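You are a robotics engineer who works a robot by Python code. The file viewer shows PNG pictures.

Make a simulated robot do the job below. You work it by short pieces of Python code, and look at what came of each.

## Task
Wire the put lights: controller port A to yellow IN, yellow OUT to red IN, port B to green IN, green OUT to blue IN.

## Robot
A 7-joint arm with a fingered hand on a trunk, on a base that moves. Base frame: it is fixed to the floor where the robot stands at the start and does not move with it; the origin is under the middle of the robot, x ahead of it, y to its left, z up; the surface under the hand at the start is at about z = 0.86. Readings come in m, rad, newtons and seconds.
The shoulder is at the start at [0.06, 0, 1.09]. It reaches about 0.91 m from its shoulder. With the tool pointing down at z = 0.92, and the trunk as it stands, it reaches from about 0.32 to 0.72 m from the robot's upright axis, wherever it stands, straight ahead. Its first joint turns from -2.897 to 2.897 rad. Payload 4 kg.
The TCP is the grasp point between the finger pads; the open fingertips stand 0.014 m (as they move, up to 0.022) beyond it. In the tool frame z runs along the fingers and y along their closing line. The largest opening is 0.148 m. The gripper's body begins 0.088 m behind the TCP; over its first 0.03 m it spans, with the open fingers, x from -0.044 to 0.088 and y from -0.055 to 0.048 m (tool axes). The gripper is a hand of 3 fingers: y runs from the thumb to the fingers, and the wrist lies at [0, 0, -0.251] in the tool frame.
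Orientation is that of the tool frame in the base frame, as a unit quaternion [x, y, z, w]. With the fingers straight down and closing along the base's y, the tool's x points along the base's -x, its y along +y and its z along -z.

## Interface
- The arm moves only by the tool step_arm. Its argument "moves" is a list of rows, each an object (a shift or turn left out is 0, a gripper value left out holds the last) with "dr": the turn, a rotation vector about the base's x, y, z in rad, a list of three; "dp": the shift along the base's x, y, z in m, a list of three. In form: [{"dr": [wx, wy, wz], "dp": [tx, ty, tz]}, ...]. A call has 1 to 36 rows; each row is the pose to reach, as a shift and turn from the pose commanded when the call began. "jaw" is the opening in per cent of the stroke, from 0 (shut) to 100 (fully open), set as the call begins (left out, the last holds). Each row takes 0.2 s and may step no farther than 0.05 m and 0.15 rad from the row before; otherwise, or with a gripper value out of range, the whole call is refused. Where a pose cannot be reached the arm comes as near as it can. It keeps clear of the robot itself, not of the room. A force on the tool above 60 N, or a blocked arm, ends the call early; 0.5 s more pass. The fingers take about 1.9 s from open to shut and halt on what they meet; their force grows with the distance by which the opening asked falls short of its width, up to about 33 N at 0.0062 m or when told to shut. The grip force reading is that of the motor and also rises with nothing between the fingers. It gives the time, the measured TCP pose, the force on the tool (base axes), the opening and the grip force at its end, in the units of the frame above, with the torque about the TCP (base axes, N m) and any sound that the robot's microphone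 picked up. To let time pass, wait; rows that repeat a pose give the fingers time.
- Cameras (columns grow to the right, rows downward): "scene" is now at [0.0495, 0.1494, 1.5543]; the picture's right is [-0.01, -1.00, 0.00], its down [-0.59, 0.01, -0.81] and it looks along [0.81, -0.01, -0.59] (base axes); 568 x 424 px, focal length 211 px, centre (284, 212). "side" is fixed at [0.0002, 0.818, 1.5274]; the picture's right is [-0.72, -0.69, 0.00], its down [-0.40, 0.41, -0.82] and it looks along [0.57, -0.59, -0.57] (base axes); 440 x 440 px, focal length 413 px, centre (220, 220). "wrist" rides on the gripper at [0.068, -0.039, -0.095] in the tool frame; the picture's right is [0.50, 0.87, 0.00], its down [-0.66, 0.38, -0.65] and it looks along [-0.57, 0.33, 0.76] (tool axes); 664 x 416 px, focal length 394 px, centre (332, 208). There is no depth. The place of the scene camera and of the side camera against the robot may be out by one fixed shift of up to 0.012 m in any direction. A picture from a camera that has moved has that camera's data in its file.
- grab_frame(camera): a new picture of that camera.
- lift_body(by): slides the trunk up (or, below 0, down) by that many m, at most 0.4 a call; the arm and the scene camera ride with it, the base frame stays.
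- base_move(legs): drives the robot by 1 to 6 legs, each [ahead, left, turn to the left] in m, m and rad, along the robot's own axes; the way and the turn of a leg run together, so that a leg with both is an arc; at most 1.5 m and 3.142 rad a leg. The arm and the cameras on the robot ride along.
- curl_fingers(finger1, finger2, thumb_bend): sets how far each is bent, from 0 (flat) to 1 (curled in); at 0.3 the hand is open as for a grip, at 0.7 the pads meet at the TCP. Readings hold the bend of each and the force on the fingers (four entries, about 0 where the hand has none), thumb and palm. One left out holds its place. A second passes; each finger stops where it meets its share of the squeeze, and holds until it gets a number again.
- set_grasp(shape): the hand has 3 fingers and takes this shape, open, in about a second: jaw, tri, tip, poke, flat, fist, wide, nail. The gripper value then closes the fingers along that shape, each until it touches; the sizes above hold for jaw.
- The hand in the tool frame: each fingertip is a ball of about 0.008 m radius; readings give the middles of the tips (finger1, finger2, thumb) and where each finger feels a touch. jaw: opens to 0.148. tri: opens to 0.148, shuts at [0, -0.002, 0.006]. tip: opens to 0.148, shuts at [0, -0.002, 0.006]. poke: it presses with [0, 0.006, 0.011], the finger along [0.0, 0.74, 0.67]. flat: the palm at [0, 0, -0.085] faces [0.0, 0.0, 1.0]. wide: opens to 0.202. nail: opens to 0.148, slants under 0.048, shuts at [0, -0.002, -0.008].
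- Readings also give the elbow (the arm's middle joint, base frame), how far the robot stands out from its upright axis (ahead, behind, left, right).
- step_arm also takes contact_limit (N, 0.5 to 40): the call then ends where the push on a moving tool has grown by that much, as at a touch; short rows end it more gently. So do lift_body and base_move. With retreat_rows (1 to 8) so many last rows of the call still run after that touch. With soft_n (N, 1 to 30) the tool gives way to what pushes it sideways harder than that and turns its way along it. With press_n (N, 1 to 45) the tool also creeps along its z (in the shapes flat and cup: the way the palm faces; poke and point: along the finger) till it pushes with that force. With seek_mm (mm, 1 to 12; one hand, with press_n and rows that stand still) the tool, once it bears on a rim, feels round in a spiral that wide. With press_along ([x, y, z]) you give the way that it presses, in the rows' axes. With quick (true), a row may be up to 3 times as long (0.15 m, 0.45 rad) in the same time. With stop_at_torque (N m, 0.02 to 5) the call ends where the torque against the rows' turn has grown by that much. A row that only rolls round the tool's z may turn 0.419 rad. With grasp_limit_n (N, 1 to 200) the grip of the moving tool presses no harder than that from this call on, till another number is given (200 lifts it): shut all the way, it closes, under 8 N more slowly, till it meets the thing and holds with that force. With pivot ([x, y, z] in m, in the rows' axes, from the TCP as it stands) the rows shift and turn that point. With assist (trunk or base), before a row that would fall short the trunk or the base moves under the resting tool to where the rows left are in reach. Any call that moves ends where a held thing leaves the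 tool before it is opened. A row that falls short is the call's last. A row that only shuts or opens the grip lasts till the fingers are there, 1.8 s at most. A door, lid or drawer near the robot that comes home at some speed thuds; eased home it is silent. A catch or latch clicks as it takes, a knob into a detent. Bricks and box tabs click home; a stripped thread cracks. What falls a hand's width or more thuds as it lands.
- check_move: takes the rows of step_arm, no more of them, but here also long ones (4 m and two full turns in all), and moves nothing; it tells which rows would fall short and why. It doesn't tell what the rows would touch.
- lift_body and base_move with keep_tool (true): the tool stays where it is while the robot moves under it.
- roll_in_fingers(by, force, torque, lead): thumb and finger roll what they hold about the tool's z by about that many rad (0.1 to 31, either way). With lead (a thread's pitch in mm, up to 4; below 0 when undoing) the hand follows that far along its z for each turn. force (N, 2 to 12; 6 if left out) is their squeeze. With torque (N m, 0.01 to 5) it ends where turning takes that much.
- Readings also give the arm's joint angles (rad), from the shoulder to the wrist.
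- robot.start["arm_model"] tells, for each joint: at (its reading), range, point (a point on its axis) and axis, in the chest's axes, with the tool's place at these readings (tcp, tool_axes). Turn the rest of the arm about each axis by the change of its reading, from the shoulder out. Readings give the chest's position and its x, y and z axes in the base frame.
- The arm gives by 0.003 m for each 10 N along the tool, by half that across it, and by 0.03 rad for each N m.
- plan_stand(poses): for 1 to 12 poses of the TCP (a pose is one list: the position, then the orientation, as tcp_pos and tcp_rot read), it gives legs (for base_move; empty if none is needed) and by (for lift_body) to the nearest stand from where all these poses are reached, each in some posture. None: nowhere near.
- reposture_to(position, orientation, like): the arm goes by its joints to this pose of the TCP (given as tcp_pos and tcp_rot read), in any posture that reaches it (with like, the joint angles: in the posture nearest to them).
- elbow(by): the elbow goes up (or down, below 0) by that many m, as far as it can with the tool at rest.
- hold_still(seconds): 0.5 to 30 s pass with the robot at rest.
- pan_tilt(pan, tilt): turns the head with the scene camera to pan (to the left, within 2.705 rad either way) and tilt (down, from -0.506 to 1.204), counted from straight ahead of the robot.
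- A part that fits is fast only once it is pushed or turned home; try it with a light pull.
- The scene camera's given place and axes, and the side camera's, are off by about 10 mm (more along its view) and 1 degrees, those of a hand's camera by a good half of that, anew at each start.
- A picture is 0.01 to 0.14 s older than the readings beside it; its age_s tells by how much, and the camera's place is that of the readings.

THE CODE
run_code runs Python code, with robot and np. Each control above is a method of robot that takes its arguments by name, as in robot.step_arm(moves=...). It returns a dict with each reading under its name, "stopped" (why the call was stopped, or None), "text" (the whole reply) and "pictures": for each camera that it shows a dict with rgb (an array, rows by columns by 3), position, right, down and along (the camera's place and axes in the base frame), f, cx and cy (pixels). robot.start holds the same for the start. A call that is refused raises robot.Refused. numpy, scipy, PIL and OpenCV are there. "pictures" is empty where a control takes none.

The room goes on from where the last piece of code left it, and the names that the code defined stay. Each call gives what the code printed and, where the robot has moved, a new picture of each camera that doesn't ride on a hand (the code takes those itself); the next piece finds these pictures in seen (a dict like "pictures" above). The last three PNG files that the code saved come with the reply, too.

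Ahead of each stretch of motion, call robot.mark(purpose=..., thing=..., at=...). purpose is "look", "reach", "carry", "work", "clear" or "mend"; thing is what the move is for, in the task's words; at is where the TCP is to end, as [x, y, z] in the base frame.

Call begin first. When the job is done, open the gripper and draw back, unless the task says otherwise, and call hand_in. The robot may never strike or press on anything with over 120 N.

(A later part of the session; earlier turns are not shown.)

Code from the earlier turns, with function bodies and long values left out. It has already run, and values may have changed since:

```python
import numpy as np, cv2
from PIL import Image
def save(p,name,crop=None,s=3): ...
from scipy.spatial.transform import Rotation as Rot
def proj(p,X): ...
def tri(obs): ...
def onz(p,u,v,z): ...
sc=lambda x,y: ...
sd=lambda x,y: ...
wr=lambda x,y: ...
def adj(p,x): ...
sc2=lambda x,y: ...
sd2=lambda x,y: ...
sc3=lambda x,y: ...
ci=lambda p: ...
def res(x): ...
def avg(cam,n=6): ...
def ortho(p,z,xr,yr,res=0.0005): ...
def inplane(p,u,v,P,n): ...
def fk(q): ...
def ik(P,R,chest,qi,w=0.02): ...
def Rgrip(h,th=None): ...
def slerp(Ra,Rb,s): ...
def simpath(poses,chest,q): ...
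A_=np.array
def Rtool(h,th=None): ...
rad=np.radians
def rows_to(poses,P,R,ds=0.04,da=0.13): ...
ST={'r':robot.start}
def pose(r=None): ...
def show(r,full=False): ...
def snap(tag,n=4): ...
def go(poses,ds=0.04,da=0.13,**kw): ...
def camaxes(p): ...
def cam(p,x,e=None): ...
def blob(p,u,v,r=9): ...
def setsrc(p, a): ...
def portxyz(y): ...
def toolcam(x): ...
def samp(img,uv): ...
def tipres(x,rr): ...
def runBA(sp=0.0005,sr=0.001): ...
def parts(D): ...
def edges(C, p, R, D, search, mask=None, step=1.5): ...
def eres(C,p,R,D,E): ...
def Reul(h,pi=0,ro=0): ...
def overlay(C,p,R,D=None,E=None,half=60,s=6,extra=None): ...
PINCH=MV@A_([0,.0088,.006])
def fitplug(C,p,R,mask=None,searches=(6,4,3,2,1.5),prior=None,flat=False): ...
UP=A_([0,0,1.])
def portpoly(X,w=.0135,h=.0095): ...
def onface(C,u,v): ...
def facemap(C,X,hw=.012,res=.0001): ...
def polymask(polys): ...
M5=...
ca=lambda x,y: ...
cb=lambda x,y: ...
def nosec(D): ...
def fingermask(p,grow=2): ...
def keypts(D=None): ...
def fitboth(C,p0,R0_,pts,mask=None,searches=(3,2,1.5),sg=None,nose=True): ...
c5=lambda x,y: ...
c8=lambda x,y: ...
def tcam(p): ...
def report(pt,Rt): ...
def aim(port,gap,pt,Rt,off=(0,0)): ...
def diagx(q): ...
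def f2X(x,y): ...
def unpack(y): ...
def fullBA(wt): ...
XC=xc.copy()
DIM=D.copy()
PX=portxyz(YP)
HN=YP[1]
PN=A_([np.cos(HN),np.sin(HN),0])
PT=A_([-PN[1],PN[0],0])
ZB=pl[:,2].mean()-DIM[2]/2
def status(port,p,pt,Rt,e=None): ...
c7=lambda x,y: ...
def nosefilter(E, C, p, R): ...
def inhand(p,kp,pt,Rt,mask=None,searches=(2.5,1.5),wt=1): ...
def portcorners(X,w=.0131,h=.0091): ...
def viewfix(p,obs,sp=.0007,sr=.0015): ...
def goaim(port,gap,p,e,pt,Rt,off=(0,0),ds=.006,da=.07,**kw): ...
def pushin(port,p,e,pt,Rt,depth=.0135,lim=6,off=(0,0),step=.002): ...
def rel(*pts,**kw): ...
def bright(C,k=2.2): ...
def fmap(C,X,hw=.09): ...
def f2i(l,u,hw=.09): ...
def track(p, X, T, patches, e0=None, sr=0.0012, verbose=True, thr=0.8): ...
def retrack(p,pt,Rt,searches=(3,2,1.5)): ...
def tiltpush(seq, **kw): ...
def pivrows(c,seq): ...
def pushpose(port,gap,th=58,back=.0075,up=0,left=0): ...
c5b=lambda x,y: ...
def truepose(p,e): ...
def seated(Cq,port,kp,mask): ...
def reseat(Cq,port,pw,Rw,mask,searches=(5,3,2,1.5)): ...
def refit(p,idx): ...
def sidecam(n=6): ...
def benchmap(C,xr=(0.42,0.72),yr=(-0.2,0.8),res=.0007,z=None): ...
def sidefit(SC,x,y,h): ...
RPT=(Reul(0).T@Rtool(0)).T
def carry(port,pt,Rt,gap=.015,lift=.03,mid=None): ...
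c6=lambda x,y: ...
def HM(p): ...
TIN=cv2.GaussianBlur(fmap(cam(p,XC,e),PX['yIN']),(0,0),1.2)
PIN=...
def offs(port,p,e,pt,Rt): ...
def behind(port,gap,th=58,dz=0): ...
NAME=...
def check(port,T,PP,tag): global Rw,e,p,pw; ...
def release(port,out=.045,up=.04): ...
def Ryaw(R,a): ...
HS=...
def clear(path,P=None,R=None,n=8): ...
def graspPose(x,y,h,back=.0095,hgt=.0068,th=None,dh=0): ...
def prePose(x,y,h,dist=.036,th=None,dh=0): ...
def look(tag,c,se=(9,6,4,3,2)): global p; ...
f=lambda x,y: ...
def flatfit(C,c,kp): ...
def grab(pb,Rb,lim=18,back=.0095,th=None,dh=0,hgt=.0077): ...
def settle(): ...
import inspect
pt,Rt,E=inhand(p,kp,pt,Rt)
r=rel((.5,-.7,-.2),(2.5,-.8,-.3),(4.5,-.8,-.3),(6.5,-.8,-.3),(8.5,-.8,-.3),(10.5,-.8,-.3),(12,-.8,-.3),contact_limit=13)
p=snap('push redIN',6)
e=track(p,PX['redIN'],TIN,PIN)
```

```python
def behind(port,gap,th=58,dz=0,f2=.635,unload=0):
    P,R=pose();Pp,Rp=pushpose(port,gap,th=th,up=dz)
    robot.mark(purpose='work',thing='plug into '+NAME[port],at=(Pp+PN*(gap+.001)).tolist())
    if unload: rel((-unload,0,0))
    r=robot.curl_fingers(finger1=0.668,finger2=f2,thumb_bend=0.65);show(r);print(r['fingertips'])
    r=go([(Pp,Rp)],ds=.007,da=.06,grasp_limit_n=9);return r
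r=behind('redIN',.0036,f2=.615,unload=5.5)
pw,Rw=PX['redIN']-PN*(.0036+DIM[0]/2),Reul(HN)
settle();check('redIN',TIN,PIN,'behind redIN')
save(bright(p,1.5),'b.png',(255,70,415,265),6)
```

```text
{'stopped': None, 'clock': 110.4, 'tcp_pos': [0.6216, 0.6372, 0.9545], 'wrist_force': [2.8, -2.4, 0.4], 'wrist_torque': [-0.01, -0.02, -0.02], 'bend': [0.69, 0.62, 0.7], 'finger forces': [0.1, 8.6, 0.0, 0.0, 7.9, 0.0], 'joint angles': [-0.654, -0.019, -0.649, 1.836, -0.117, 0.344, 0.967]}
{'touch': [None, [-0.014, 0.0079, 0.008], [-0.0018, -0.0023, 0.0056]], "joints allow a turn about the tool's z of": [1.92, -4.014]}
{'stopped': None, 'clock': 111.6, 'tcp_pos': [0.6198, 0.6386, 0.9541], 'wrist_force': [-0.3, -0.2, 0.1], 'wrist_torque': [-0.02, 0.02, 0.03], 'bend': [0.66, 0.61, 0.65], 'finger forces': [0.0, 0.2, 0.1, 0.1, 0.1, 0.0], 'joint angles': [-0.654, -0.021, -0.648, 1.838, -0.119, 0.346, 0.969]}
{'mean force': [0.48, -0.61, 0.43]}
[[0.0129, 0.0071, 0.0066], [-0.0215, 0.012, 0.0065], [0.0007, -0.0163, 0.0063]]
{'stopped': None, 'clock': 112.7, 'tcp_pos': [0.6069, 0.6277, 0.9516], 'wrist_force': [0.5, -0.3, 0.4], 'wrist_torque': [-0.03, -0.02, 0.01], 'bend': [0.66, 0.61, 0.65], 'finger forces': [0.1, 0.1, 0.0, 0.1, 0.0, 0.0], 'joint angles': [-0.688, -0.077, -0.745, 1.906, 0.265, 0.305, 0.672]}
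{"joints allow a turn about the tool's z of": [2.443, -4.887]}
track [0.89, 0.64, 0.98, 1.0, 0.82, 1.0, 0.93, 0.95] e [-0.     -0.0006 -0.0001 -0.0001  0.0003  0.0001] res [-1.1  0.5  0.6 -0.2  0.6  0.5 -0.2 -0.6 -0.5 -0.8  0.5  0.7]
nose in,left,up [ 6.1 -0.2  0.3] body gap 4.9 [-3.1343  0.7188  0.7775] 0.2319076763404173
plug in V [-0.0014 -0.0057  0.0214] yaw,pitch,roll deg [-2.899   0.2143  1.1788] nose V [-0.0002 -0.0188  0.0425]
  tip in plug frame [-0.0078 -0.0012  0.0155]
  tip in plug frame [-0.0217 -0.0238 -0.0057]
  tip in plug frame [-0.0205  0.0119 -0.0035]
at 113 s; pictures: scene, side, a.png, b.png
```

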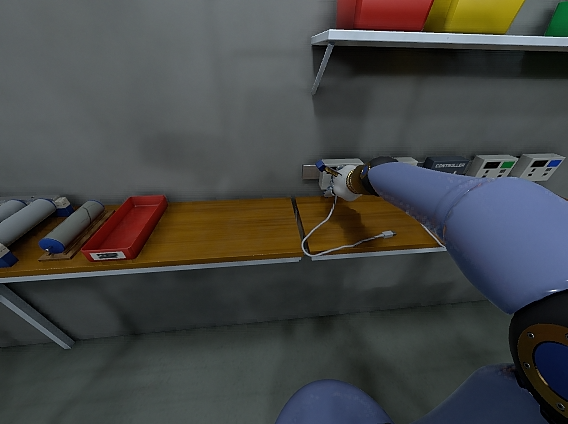

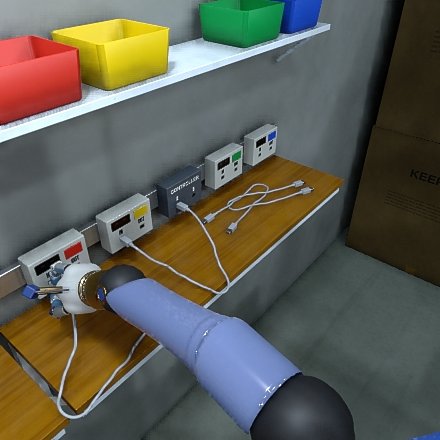

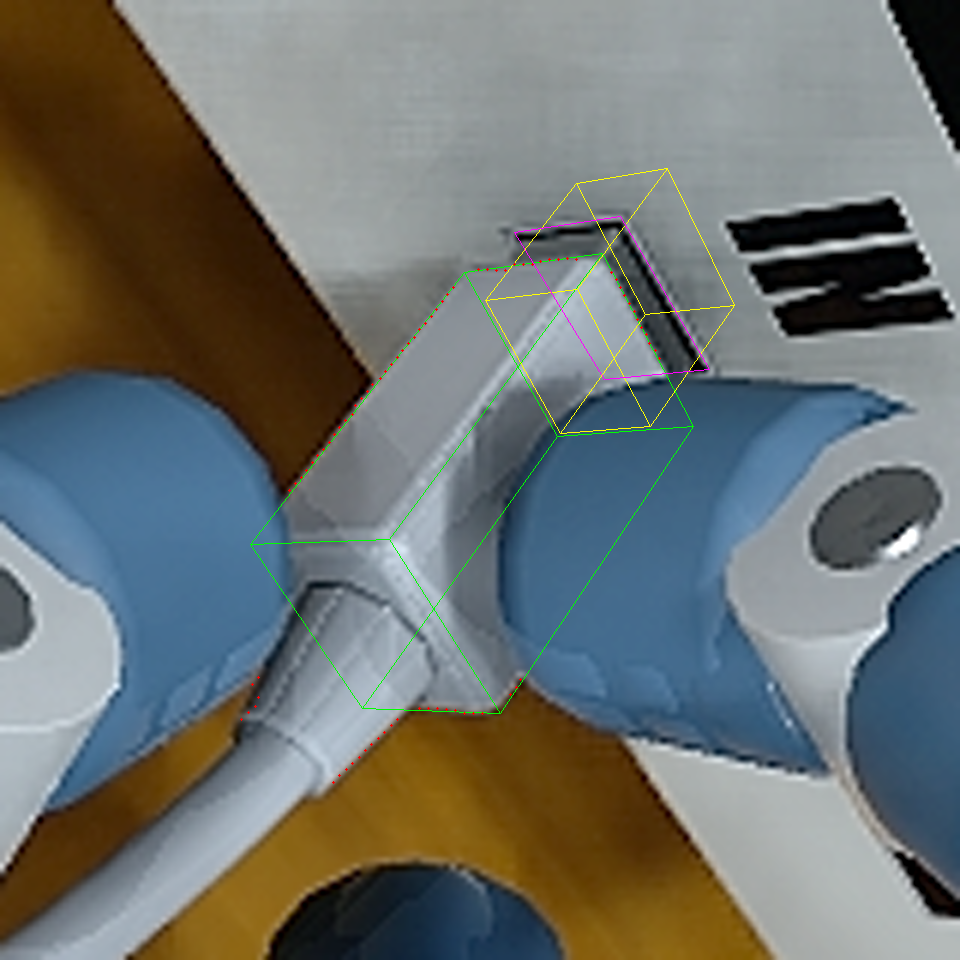

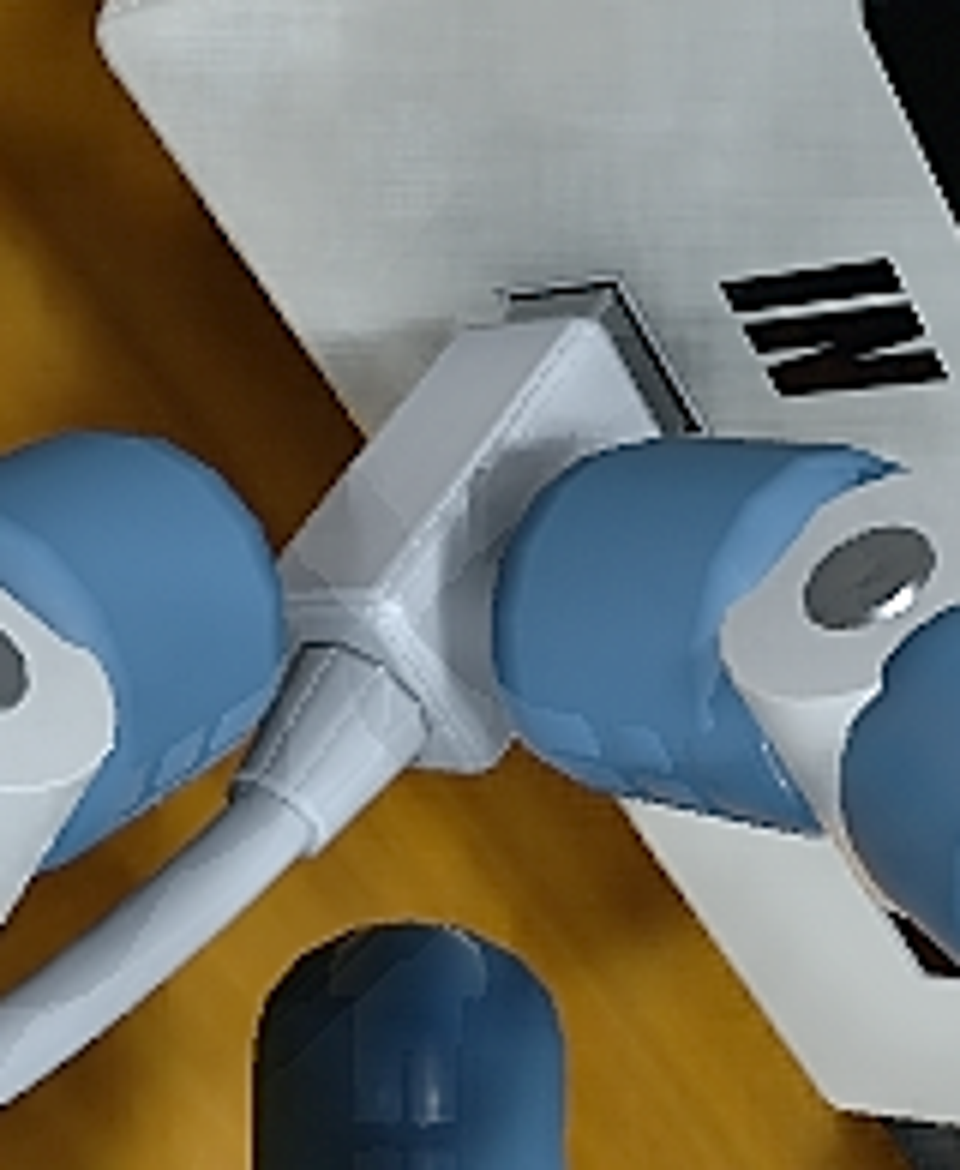

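```python
r=robot.curl_fingers(finger2=0.695,thumb_bend=0.685);show(r);print(r['fingertips'])
r=rel((1,.8,0),(3.5,.8,0),(6,.8,0),(8.5,.8,0),(11,.8,0),(13,.8,0),contact_limit=18);print(r['fingertips'],r.get('touch'),r.get('heard'))
check('redIN',TIN,PIN,'seat redIN')
```

```text
{'stopped': None, 'clock': 114.0, 'tcp_pos': [0.6069, 0.6275, 0.9518], 'wrist_force': [-0.3, -0.9, -0.4], 'wrist_torque': [-0.02, -0.01, -0.01], 'bend': [0.66, 0.66, 0.67], 'finger forces': [0.1, 0.4, 0.0, 0.0, 0.1, 0.1], 'joint angles': [-0.688, -0.077, -0.745, 1.904, 0.264, 0.307, 0.674]}
{'mean force': [-0.26, 0.59, -0.42], 'touch': [None, [-0.0075, 0.0022, 0.0088], None]}
[[0.0129, 0.0071, 0.0066], [-0.012, 0.0071, 0.0073], [-0.0002, -0.0128, 0.0052]]
{'stopped': None, 'clock': 115.6, 'tcp_pos': [0.6146, 0.6272, 0.952], 'wrist_force': [-18.6, -1.4, -0.1], 'wrist_torque': [0.0, 0.16, 0.0], 'bend': [0.66, 0.68, 0.68], 'finger forces': [0.1, 10.9, 0.0, 0.0, 11.1, 0.0], 'joint angles': [-0.705, -0.045, -0.78, 1.88, 0.36, 0.319, 0.593]}
{'touch': [None, [-0.0066, 0.0042, 0.0101], [0.0001, -0.006, 0.0082]], "joints allow a turn about the tool's z of": [2.443, -4.887], 'heard': 'snap'}
[[0.0129, 0.0071, 0.0066], [-0.0102, 0.0052, 0.0058], [-0.0001, -0.0107, 0.0055]] [None, [-0.0066, 0.0042, 0.0101], [0.0001, -0.006, 0.0082]] snap
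track [-0.07, 0.38, 0.91, 1.0, 0.06, 0.97, 0.32, 0.95] e [-0.0019 -0.0002 -0.0001  0.0009 -0.0005 -0.0008] res [ 0.3 -1.1  0.4 -0.3 -0.4  3.2 -0.4 -0.4]
nose in,left,up [ 5.1 -0.2  0.3] body gap 6.0 [0.1753 1.5076 1.1323] 0.3289025922841118
plug in V [-0.0005 -0.0019  0.0156] yaw,pitch,roll deg [0.3181 0.9659 1.1822] nose V [-0.0006 -0.0147  0.0369]
  tip in plug frame [-0.0011  0.0002  0.0156]
  tip in plug frame [-0.0127 -0.01   -0.0017]
  tip in plug frame [-0.0124  0.0088 -0.0013]
  touch [-0.0076 -0.0074 -0.0018]
  touch [-0.0088  0.0048 -0.0004]
at 116 s; pictures: scene, side, a.png
```

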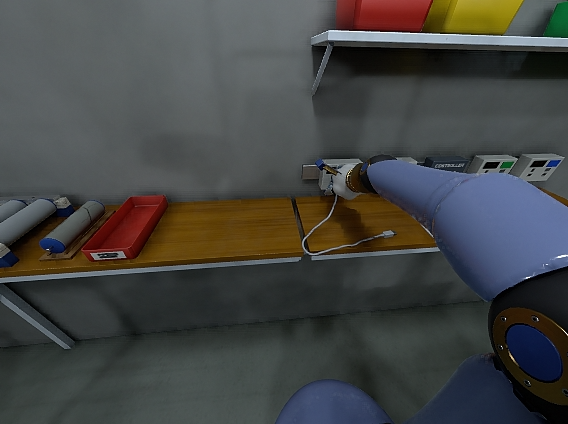

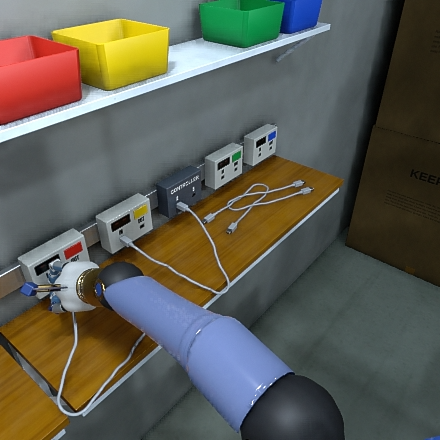

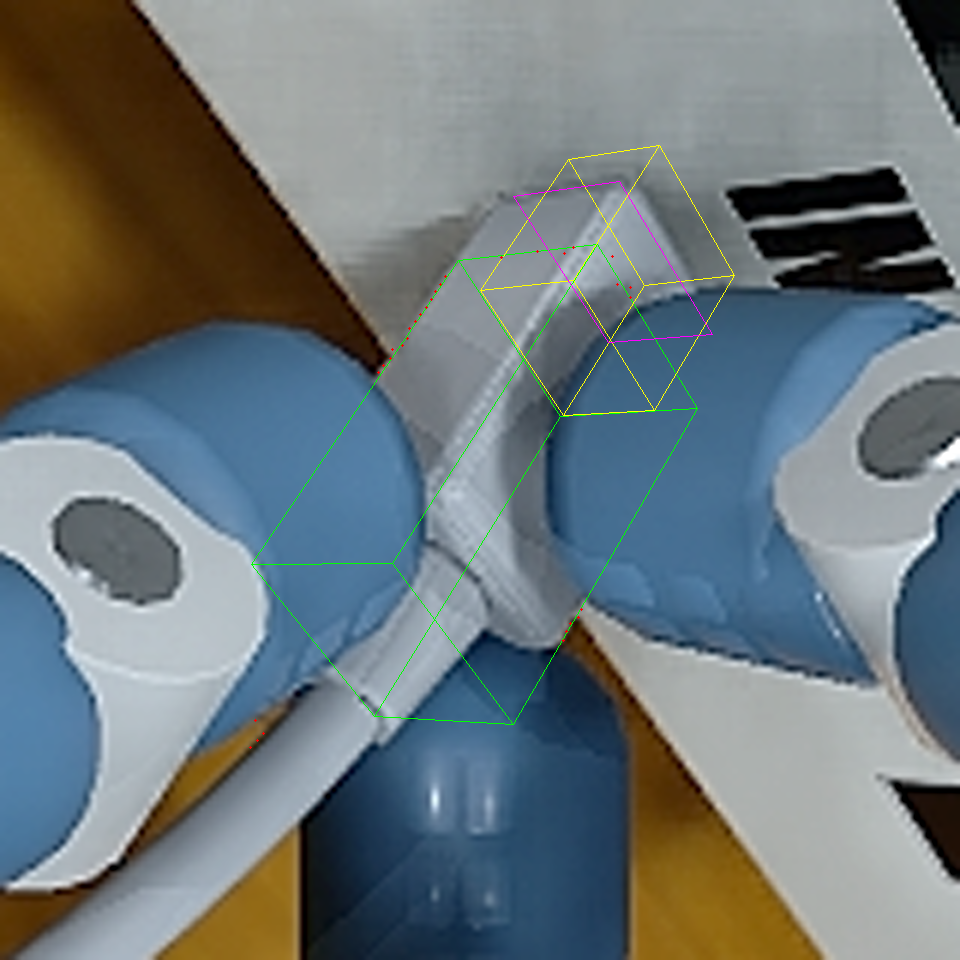

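```python
pw,Rw=PX['redIN']-PN*(.001+DIM[0]/2),Reul(HN)
check('redIN',TIN,PIN,'seat redIN2')
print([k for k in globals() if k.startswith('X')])
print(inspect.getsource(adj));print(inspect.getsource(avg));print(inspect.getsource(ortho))
SN=avg('scene',8)
Image.fromarray(np.clip(SN['rgb'],0,255).astype(np.uint8)).crop((290,150,450,270)).resize((1280,960),Image.BICUBIC).save('b.png')
im=benchmap(SN,(0.40,0.70),(0.38,0.8),res=.0004);Image.fromarray(im).save('c.png')
```

```text
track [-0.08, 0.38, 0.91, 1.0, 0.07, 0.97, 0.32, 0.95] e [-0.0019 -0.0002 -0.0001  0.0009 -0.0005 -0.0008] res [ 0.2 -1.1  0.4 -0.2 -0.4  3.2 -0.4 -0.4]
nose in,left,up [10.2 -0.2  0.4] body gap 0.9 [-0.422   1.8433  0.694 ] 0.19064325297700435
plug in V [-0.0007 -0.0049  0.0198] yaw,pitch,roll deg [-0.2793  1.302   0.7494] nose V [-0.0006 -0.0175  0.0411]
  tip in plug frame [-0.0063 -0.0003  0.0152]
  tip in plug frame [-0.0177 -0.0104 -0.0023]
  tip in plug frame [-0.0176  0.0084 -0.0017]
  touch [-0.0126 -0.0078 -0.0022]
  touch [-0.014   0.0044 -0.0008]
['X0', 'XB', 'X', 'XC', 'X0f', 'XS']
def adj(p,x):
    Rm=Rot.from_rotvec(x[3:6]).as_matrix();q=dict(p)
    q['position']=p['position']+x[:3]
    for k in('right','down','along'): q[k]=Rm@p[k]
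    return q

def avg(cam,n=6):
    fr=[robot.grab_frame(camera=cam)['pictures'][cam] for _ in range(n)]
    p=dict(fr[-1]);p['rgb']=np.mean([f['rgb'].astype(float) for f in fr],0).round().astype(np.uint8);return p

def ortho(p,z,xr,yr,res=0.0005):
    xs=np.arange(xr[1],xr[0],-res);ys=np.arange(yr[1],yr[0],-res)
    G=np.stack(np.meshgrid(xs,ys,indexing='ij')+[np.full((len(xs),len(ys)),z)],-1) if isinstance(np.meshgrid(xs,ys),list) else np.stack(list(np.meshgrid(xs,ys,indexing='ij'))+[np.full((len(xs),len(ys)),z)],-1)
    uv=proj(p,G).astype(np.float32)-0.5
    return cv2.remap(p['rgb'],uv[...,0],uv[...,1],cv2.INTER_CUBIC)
at 116 s; pictures: a.png, b.png, c.png
```

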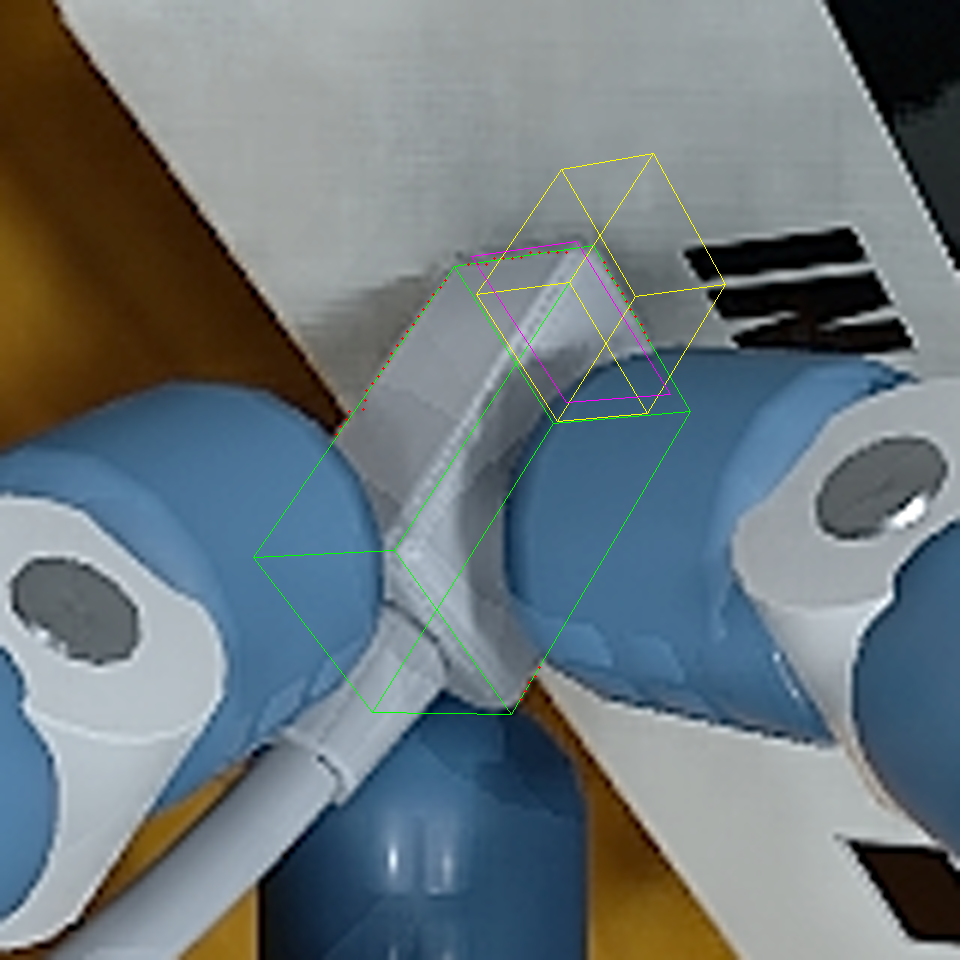

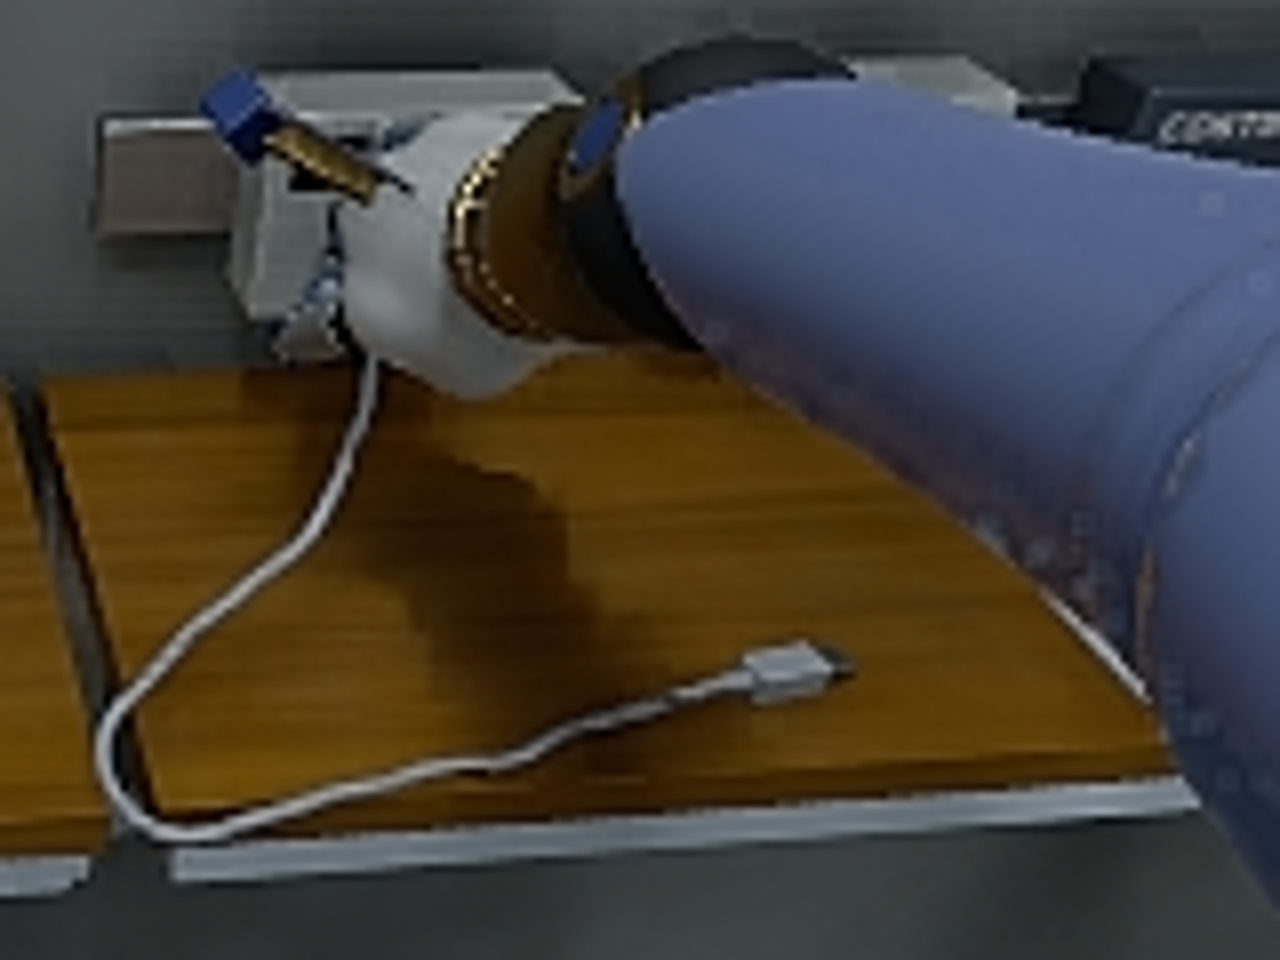

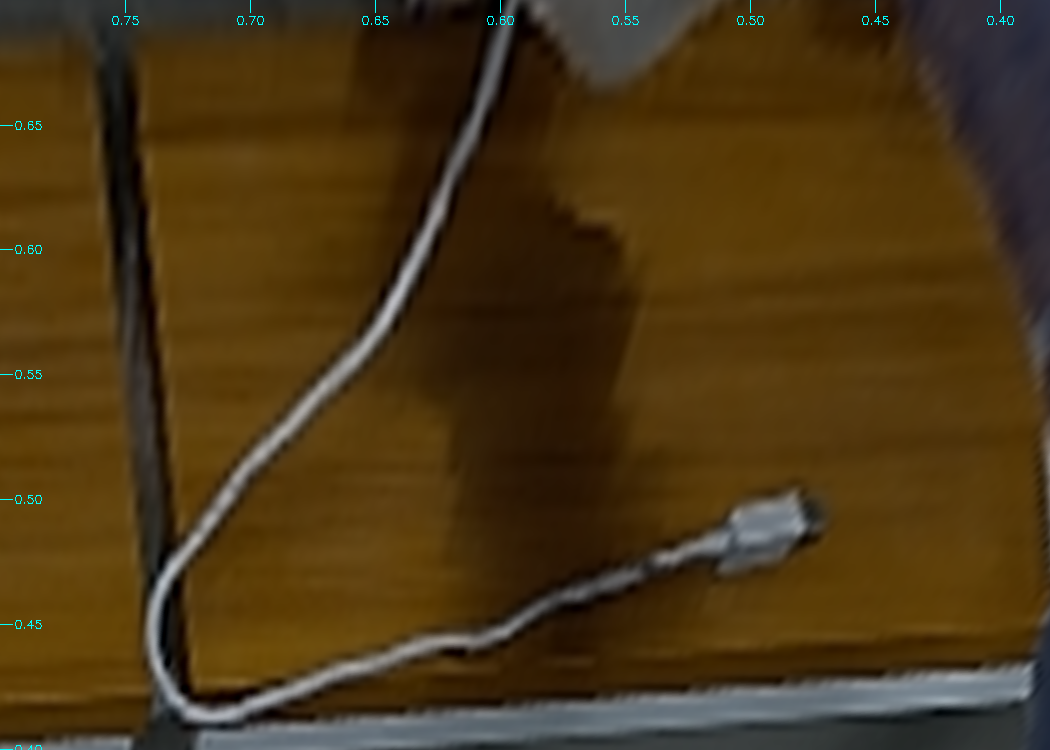

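```python
P,R=pose()
def relpath(P,R,out=.045,up=.04): return [(P-PN*.005,R),(P-PN*.008,R),(P-PN*.013+UP*.003,R),(P-PN*.026+UP*.014,R),(P-PN*out+UP*up,R)]
c=(.487,.494,rad(-73))
Pp,Rp=prePose(*c,dist=.042)
path=relpath(P,R)+[(A_([.535,.585,.995]),slerp(R,Rp,.35)),(A_([.495,.54,.95]),slerp(R,Rp,.85)),(Pp,Rp)]
rows=rows_to(path,P,R,.035,.13);print(len(rows),robot.check_move(moves=rows)['text'][:300]);clear(path,P,R)
q=simpath([(P,R)]+path,A_(ST['r']['chest position']),A_(ST['r']['joint angles']))
Pa,Ra=aim('yOUT',.0,PINCH+RPT@A_([.008,0,0]),RPT)
q=simpath([(Pp,Rp),(Pa,Ra)],A_(ST['r']['chest position']),q)
```

```text
17 every row is in reach
fingertips at the last pose, as now bent (base frame): [[0.486, 0.52, 0.919], [0.472, 0.527, 0.902], [0.491, 0.533, 0.902]]
clearance mm {'cam': 90, 'body': 74, 'flange': 134, 'wrist': 198, 'k_th': 65, 'k_f1': 25, 'k_f2': 64, 'k2_f1': 11, 'k2_th': 37, 'k2_f2': 38}
[-0.69 -0.07 -0.76  1.89  0.3   0.32  0.64] 0.0 elbow [0.0783 0.6286 1.1394]
[-0.69 -0.08 -0.75  1.9   0.28  0.31  0.66] 0.0 elbow [0.0752 0.6264 1.1394]
[-0.67 -0.1  -0.72  1.91  0.23  0.32  0.7 ] 0.0 elbow [0.0696 0.6228 1.1394]
[-0.62 -0.15 -0.65  1.92  0.12  0.35  0.79] 0.0 elbow [0.0549 0.6152 1.1389]
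[-0.55 -0.22 -0.56  1.9   0.02  0.43  0.89] 0.0 elbow [0.0339 0.6072 1.1372]
[-0.04 -0.24  0.03  1.95 -0.72  0.61  1.93] 0.0 elbow [0.0151 0.6449 1.1374]
[ 0.04 -0.04  0.27  1.9  -1.06  1.19  2.73] 0.0 elbow [0.081  0.6545 1.1395]
[ 0.02  0.05  0.28  1.93 -1.07  1.33  2.95] 0.0 elbow [0.1122 0.6546 1.1361]
[ 0.55  0.29 -0.13  1.48  1.01  0.79 -0.22] 0.0 elbow [0.1677 0.574  1.1145]
at 116 s; pictures: scene, side
```

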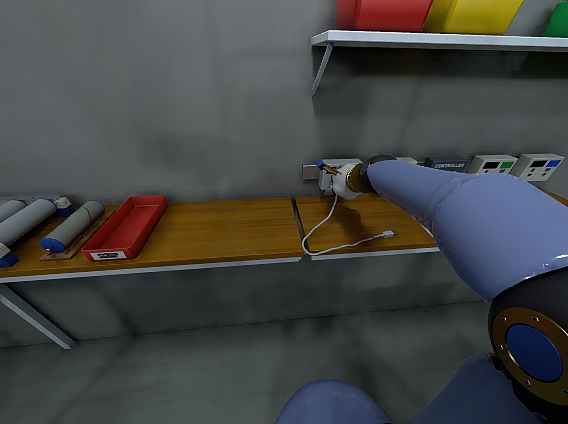

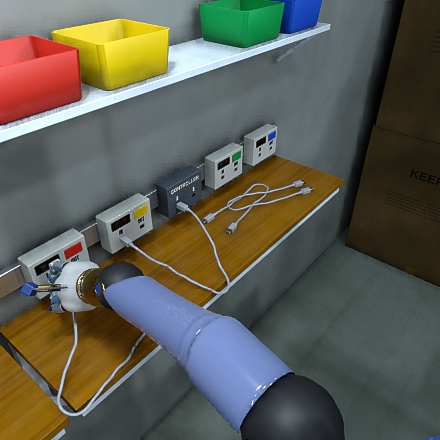

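```python
r=release('redIN')
robot.mark(purpose='reach',thing='plug for yellow OUT',at=graspPose(*c)[0].tolist())
r=go(path[5:],ds=.035,da=.13)
settle();pb,Rb=look('pre c1b',c)
SC=sidecam();a=sidefit(SC,pb[0],pb[1],np.arctan2(Rb[1,0],Rb[0,0]));print('side',a[0],np.degrees(Rot.from_matrix(a[1]).as_euler('ZYX')),a[3])
```

```text
{'stopped': None, 'clock': 117.6, 'tcp_pos': [0.5766, 0.6227, 0.9924], 'wrist_force': [-0.8, 0.2, 0.1], 'wrist_torque': [0.01, -0.01, 0.02], 'bend': [0.63, 0.63, 0.64], 'finger forces': [0.0, 0.1, 0.0, 0.0, 0.0, 0.1], 'joint angles': [-0.567, -0.199, -0.588, 1.885, 0.042, 0.419, 0.867]}
{"joints allow a turn about the tool's z of": [2.443, -4.887]}
{'stopped': None, 'clock': 120.7, 'tcp_pos': [0.4745, 0.5327, 0.9075], 'wrist_force': [-0.5, -0.9, 0.8], 'wrist_torque': [-0.02, -0.01, 0.01], 'bend': [0.63, 0.63, 0.64], 'finger forces': [0.1, 0.1, 0.0, 0.0, 0.1, 0.1], 'joint angles': [0.093, 0.056, 0.358, 1.927, -1.075, 1.342, 2.951]}
{"joints allow a turn about the tool's z of": [0.0, -5.934]}
[0.482  0.4975 0.8678] [-75.2781  -0.2469  -0.0495] 0.17122770540490206
side [0.4808 0.4968 0.8683] [-72.4355  -0.0055  -0.0017] 0.07991785746809987
at 121 s; pictures: scene, side, a.png, b.png
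```

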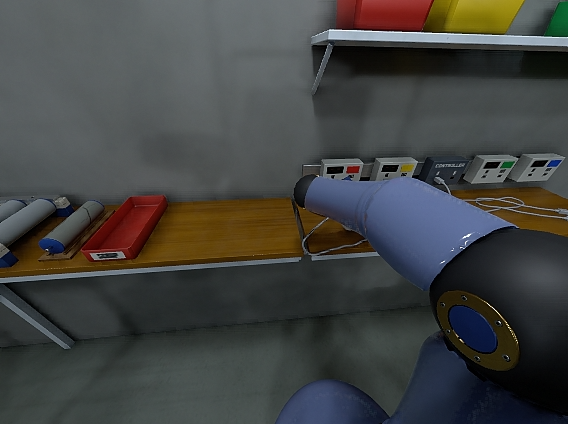

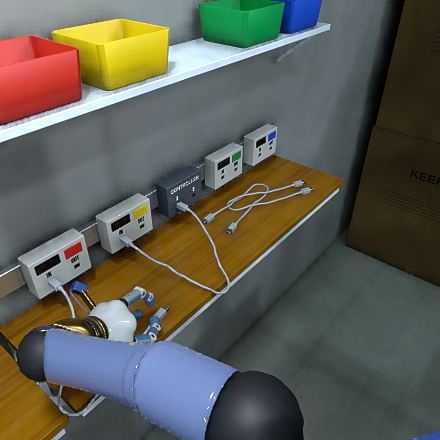

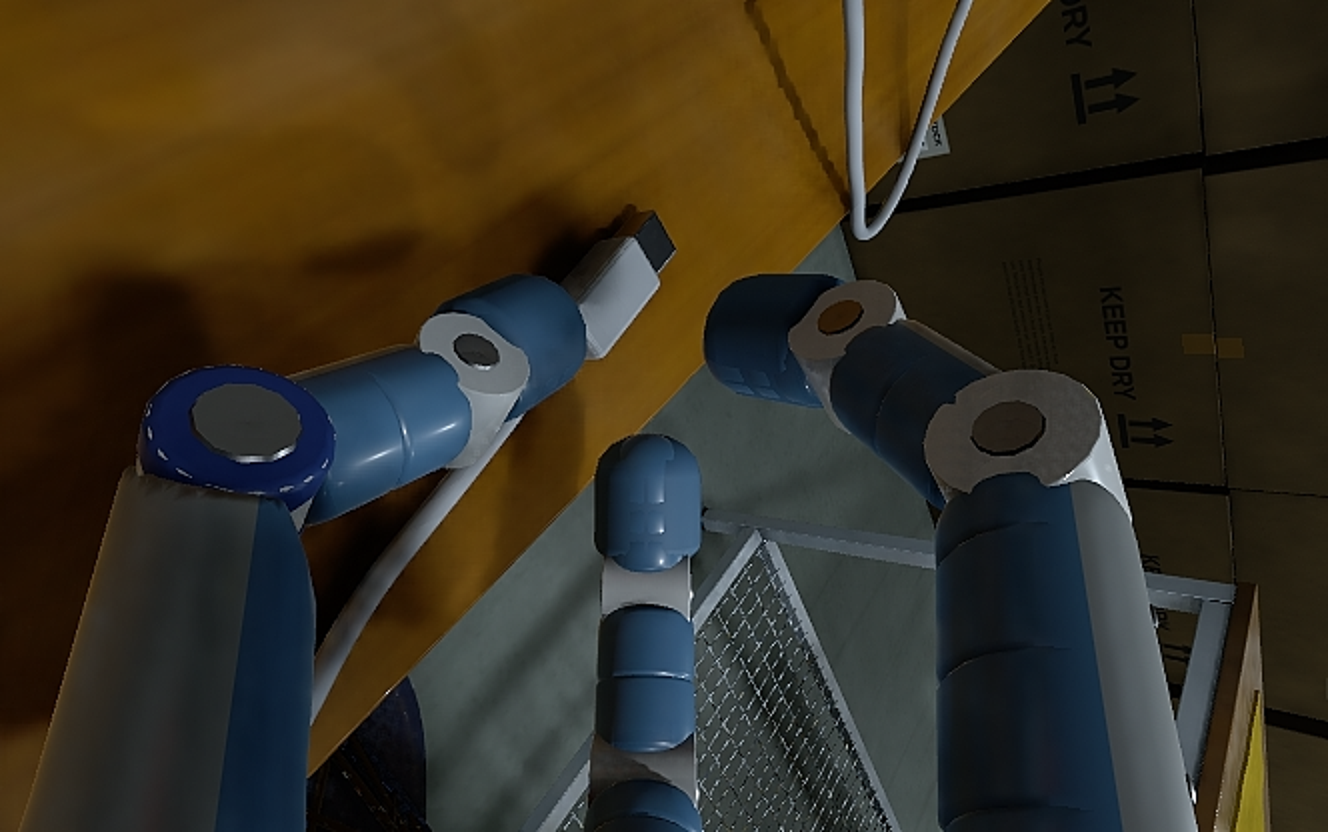

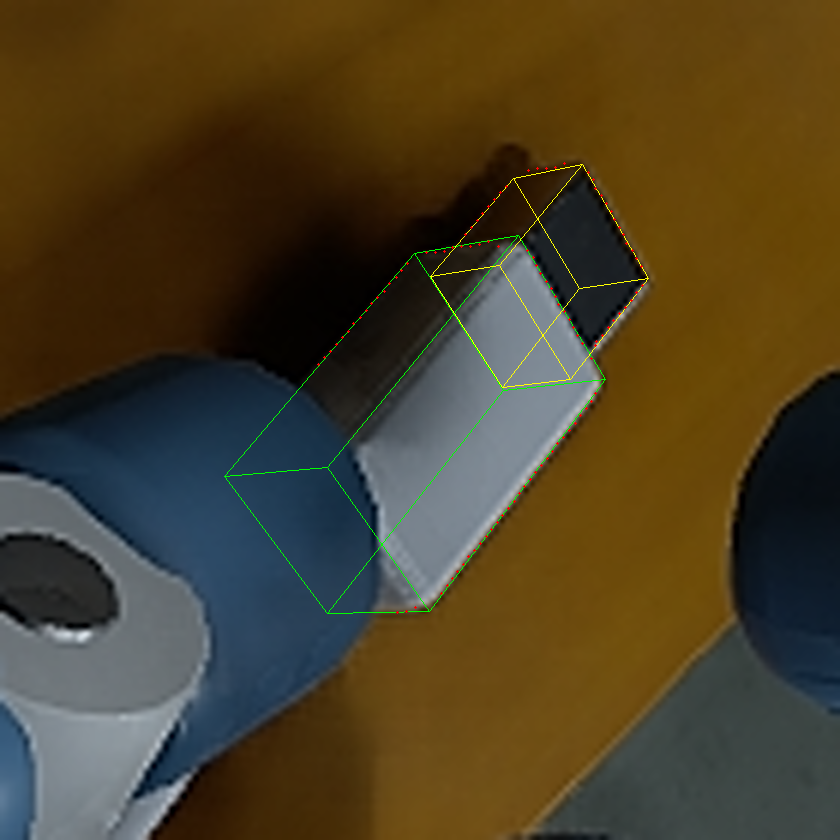

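```python
pb=A_([.4816,.4972,ZB+DIM[2]/2]);Rb=Reul(rad(-74.3))
r=grab(pb,Rb,lim=24,back=.0085,dh=rad(1.3),hgt=.0073)
p=snap('at c1b',4);save(bright(p,1.5),'a.png',(255,70,415,265),6)
C=cam(p,XC);a=fitplug(C,pb,Rb,fingermask(p)|M5,(5,3,2),flat=True);print(a[0],np.degrees(Rot.from_matrix(a[1]).as_euler('ZYX')),a[3])
P,R=pose();T_=[a[1].T@(P+R@A_(t)-a[0]) for t in r['fingertips']];print(T_)
ok=abs(T_[1][1]+T_[2][1])/2<.0028 and -.0115<min(T_[1][0],T_[2][0])
if ok:
    r=robot.curl_fingers(finger1=0.70,finger2=0.75,thumb_bend=0.667);show(r);print(r['fingertips'],r.get('touch'))
    settle();p=snap('shut c1b',6);save(bright(p,1.5),'b.png',(255,70,415,265),6)
```

```text
{'stopped': None, 'clock': 122.7, 'tcp_pos': [0.4799, 0.506, 0.8833], 'wrist_force': [-0.3, 0.2, 0.8], 'wrist_torque': [0.02, 0.01, 0.0], 'bend': [0.63, 0.63, 0.64], 'finger forces': [0.0, 0.0, 0.0, 0.0, 0.1, 0.0], 'joint angles': [0.127, 0.075, 0.318, 1.988, -1.127, 1.246, 3.0]}
{"joints allow a turn about the tool's z of": [0.0, -5.934]}
[0.4794 0.5051 0.8812]
[0.0068 0.0021 0.0296]
[-0.009  -0.0165  0.0026]
[-0.0102  0.018   0.0032]
[0.4828 0.4992 0.8692] [-75.5023  -0.4852   0.0247] 0.22897498129983518
[array([0.0087, 0.0006, 0.0287]), array([-0.007 , -0.0184,  0.0018]), array([-0.0089,  0.0161,  0.0024])]
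{'stopped': None, 'clock': 123.8, 'tcp_pos': [0.4799, 0.5061, 0.8833], 'wrist_force': [0.4, -0.1, -0.5], 'wrist_torque': [0.0, -0.02, 0.01], 'bend': [0.69, 0.71, 0.66], 'finger forces': [0.1, 9.9, 0.0, 0.0, 9.2, 0.0], 'joint angles': [0.127, 0.075, 0.318, 1.988, -1.127, 1.246, 3.0]}
{'mean force': [-0.01, -0.22, -0.2], 'touch': [None, [-0.0035, 0.0051, 0.0055], [-0.0018, -0.0104, 0.0074]]}
[[0.0093, 0.0047, 0.0067], [-0.0028, 0.0101, 0.0032], [0.0002, -0.0149, 0.0065]] [None, [-0.0035, 0.0051, 0.0055], [-0.0018, -0.0104, 0.0074]]
at 124 s; pictures: scene, side, a.png, b.png
```

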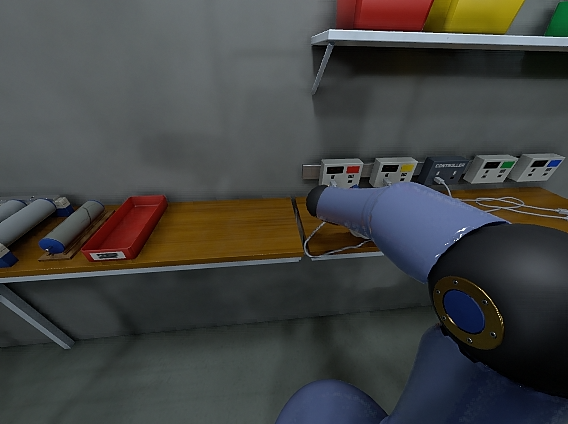

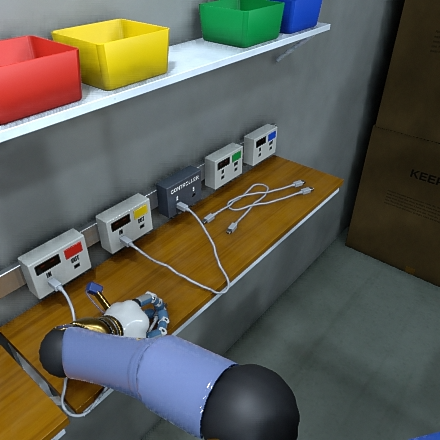

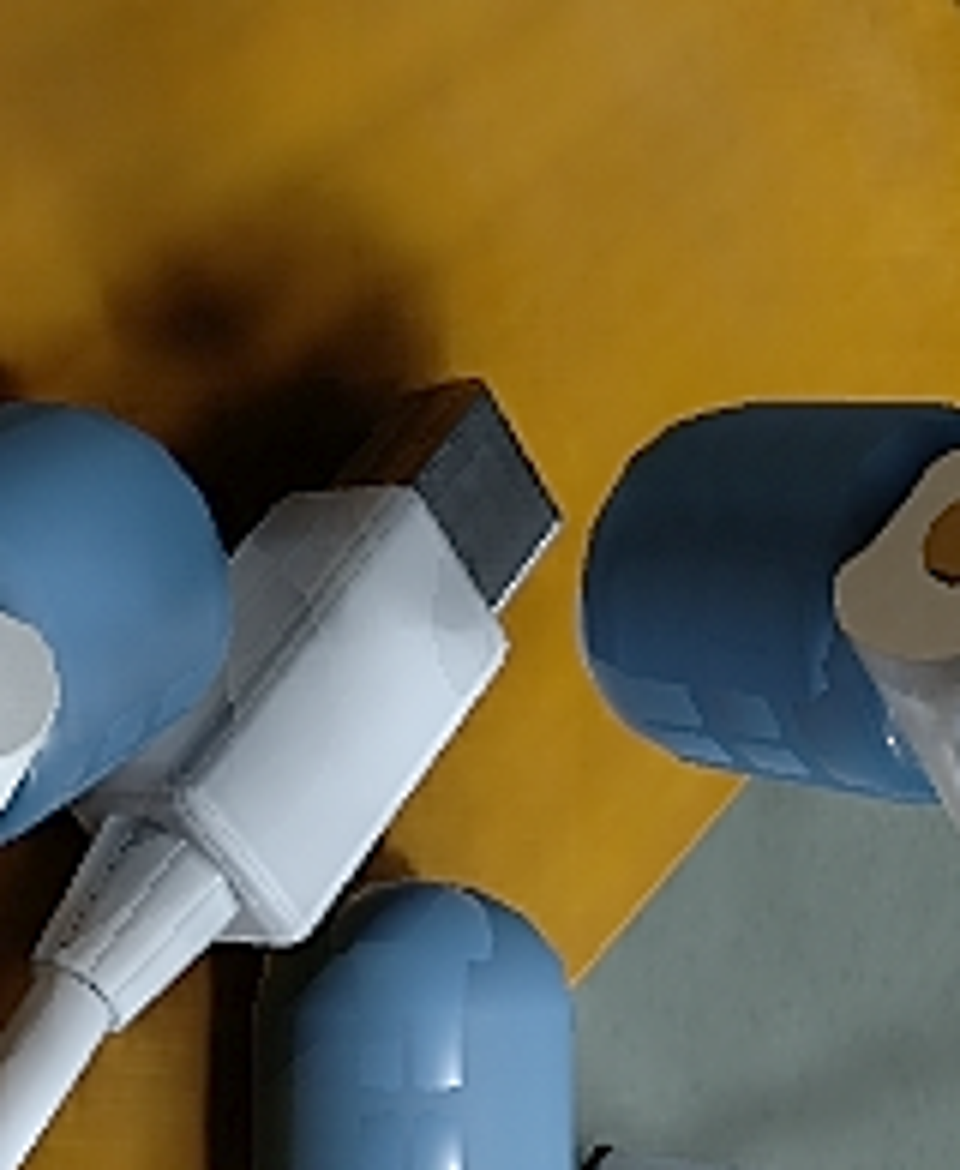

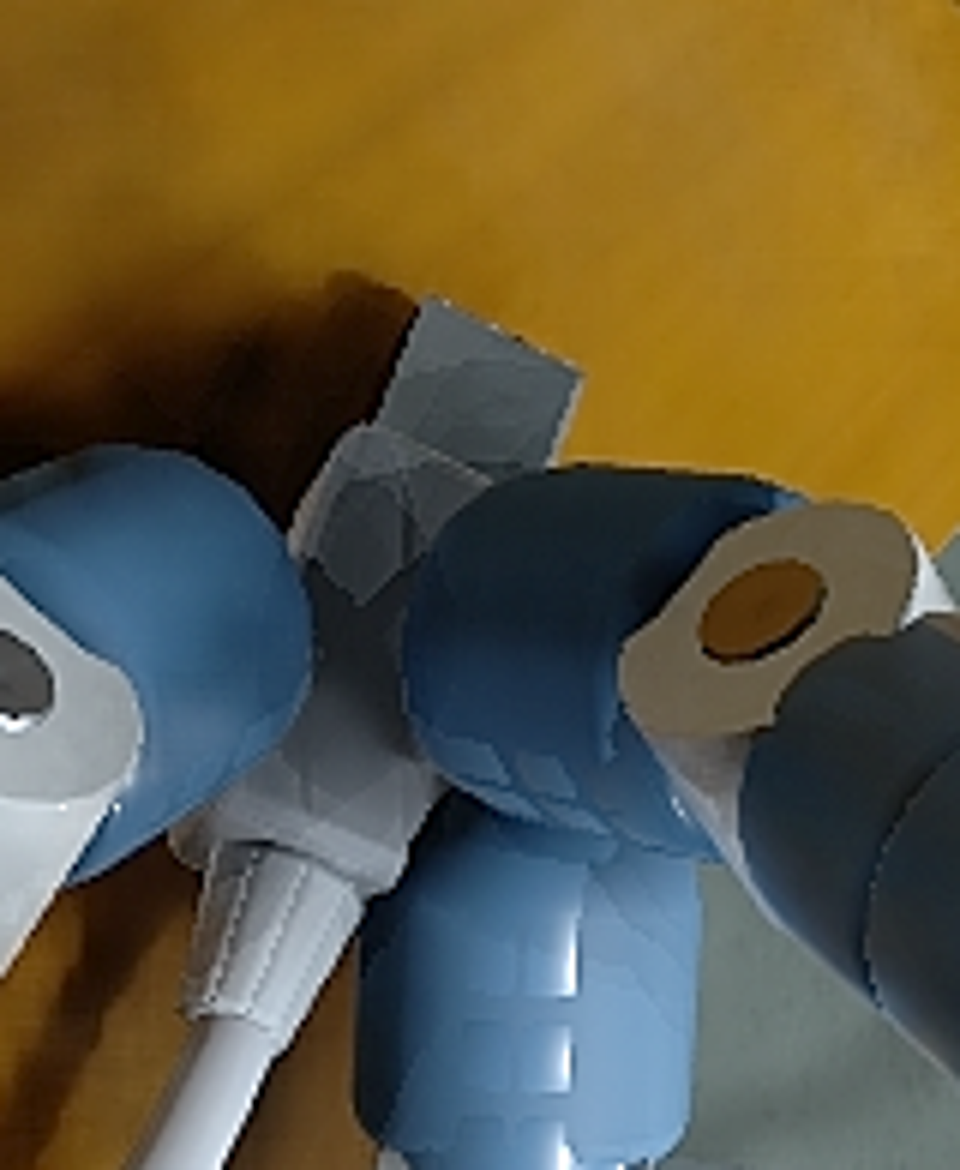

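```python
kp={k:c6(*v) for k,v in dict(ntl=(428,298),ntr=(583,373),ftl=(360,425),rtl=(224,815),rtr=(398,868),boot=(232,1040),rbl=(178,845)).items()}
pt,Rt,E=inhand(p,kp,PINCH+RPT@A_([.008,0,0]),RPT@Rot.from_euler('x',-25,degrees=True).as_matrix())
Image.fromarray(overlay(bright(tcam(p),1.5),pt,Rt,E=E,half=70)).save('a.png')
P,R=pose();print('plug world',P+R@pt,np.degrees(Rot.from_matrix(R@Rt).as_euler('ZYX')))
print(HS)
for nm,(a_,b_) in dict(now=(pt,Rt),nom=(PINCH+RPT@A_([.008,0,0]),RPT)).items():
    Pa,Ra=aim('yOUT',-.007,a_,b_);print(nm)
    for k,(c_,rr) in HS.items():
        d=Pa+Ra@A_(c_)-PX['yOUT'];print('  ',k,np.round(A_([d@PN,d@PT,d@UP])*1e3),rr)
```

```text
corner res [[0.1, -0.4], [0.5, -0.3], [-0.3, -0.7], [-3.0, -3.3], [4.6, 3.7], [-0.1, -1.5], [-1.6, 1.3]]
plug in V [-0.0009  0.0023  0.0127] yaw,pitch,roll deg [ 11.4637   3.3582 -34.1123] nose V [-0.0058 -0.0093  0.0341]
  tip in plug frame [ 0.0007 -0.0084  0.0113]
  tip in plug frame [-0.0081 -0.013   0.0018]
  tip in plug frame [-0.0053  0.0118  0.0065]
  touch [-0.0068 -0.0077  0.0008]
  touch [-0.0052  0.0076  0.0037]
plug world [0.4836 0.4972 0.8746] [-61.6652   3.3447 -34.1769]
{'cam': ([0.072, -0.041, -0.103], 0.018), 'body': ([0, 0, -0.11], 0.048), 'flange': ([0, 0, -0.16], 0.033), 'wrist': ([0, 0, -0.251], 0.045), 'k_th': ([0, -0.05, -0.04], 0.013), 'k_f1': ([0.043, 0.025, -0.04], 0.013), 'k_f2': ([-0.043, 0.025, -0.04], 0.013), 'k2_f1': ([0.029, 0.017, -0.012], 0.011), 'k2_th': ([0, -0.033, -0.012], 0.011), 'k2_f2': ([-0.029, 0.017, -0.012], 0.011)}
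now
   cam [-83.  16. 126.] 0.018
   body [-123.  -18.   61.] 0.048
   flange [-166.  -25.   86.] 0.033
   wrist [-244.  -36.  131.] 0.045
   k_th [-65.  40.  35.] 0.013
   k_f1 [-39. -38.  60.] 0.013
   k_f2 [-82. -29. -14.] 0.013
   k2_f1 [-22. -25.  36.] 0.011
   k2_th [-40.  27.  18.] 0.011
   k2_f2 [-52. -19. -14.] 0.011
nom
   cam [-91.  72. 101.] 0.018
   body [-120.    0.   69.] 0.048
   flange [-162.   -0.   95.] 0.033
   wrist [-239.    0.  144.] 0.045
   k_th [-73.  43.  11.] 0.013
   k_f1 [-34.  -0.  74.] 0.013
   k_f2 [-73. -43.  11.] 0.013
   k2_f1 [-19.  -0.  46.] 0.011
   k2_th [-45.  29.   3.] 0.011
   k2_f2 [-45. -29.   3.] 0.011
at 124 s; pictures: a.png
```

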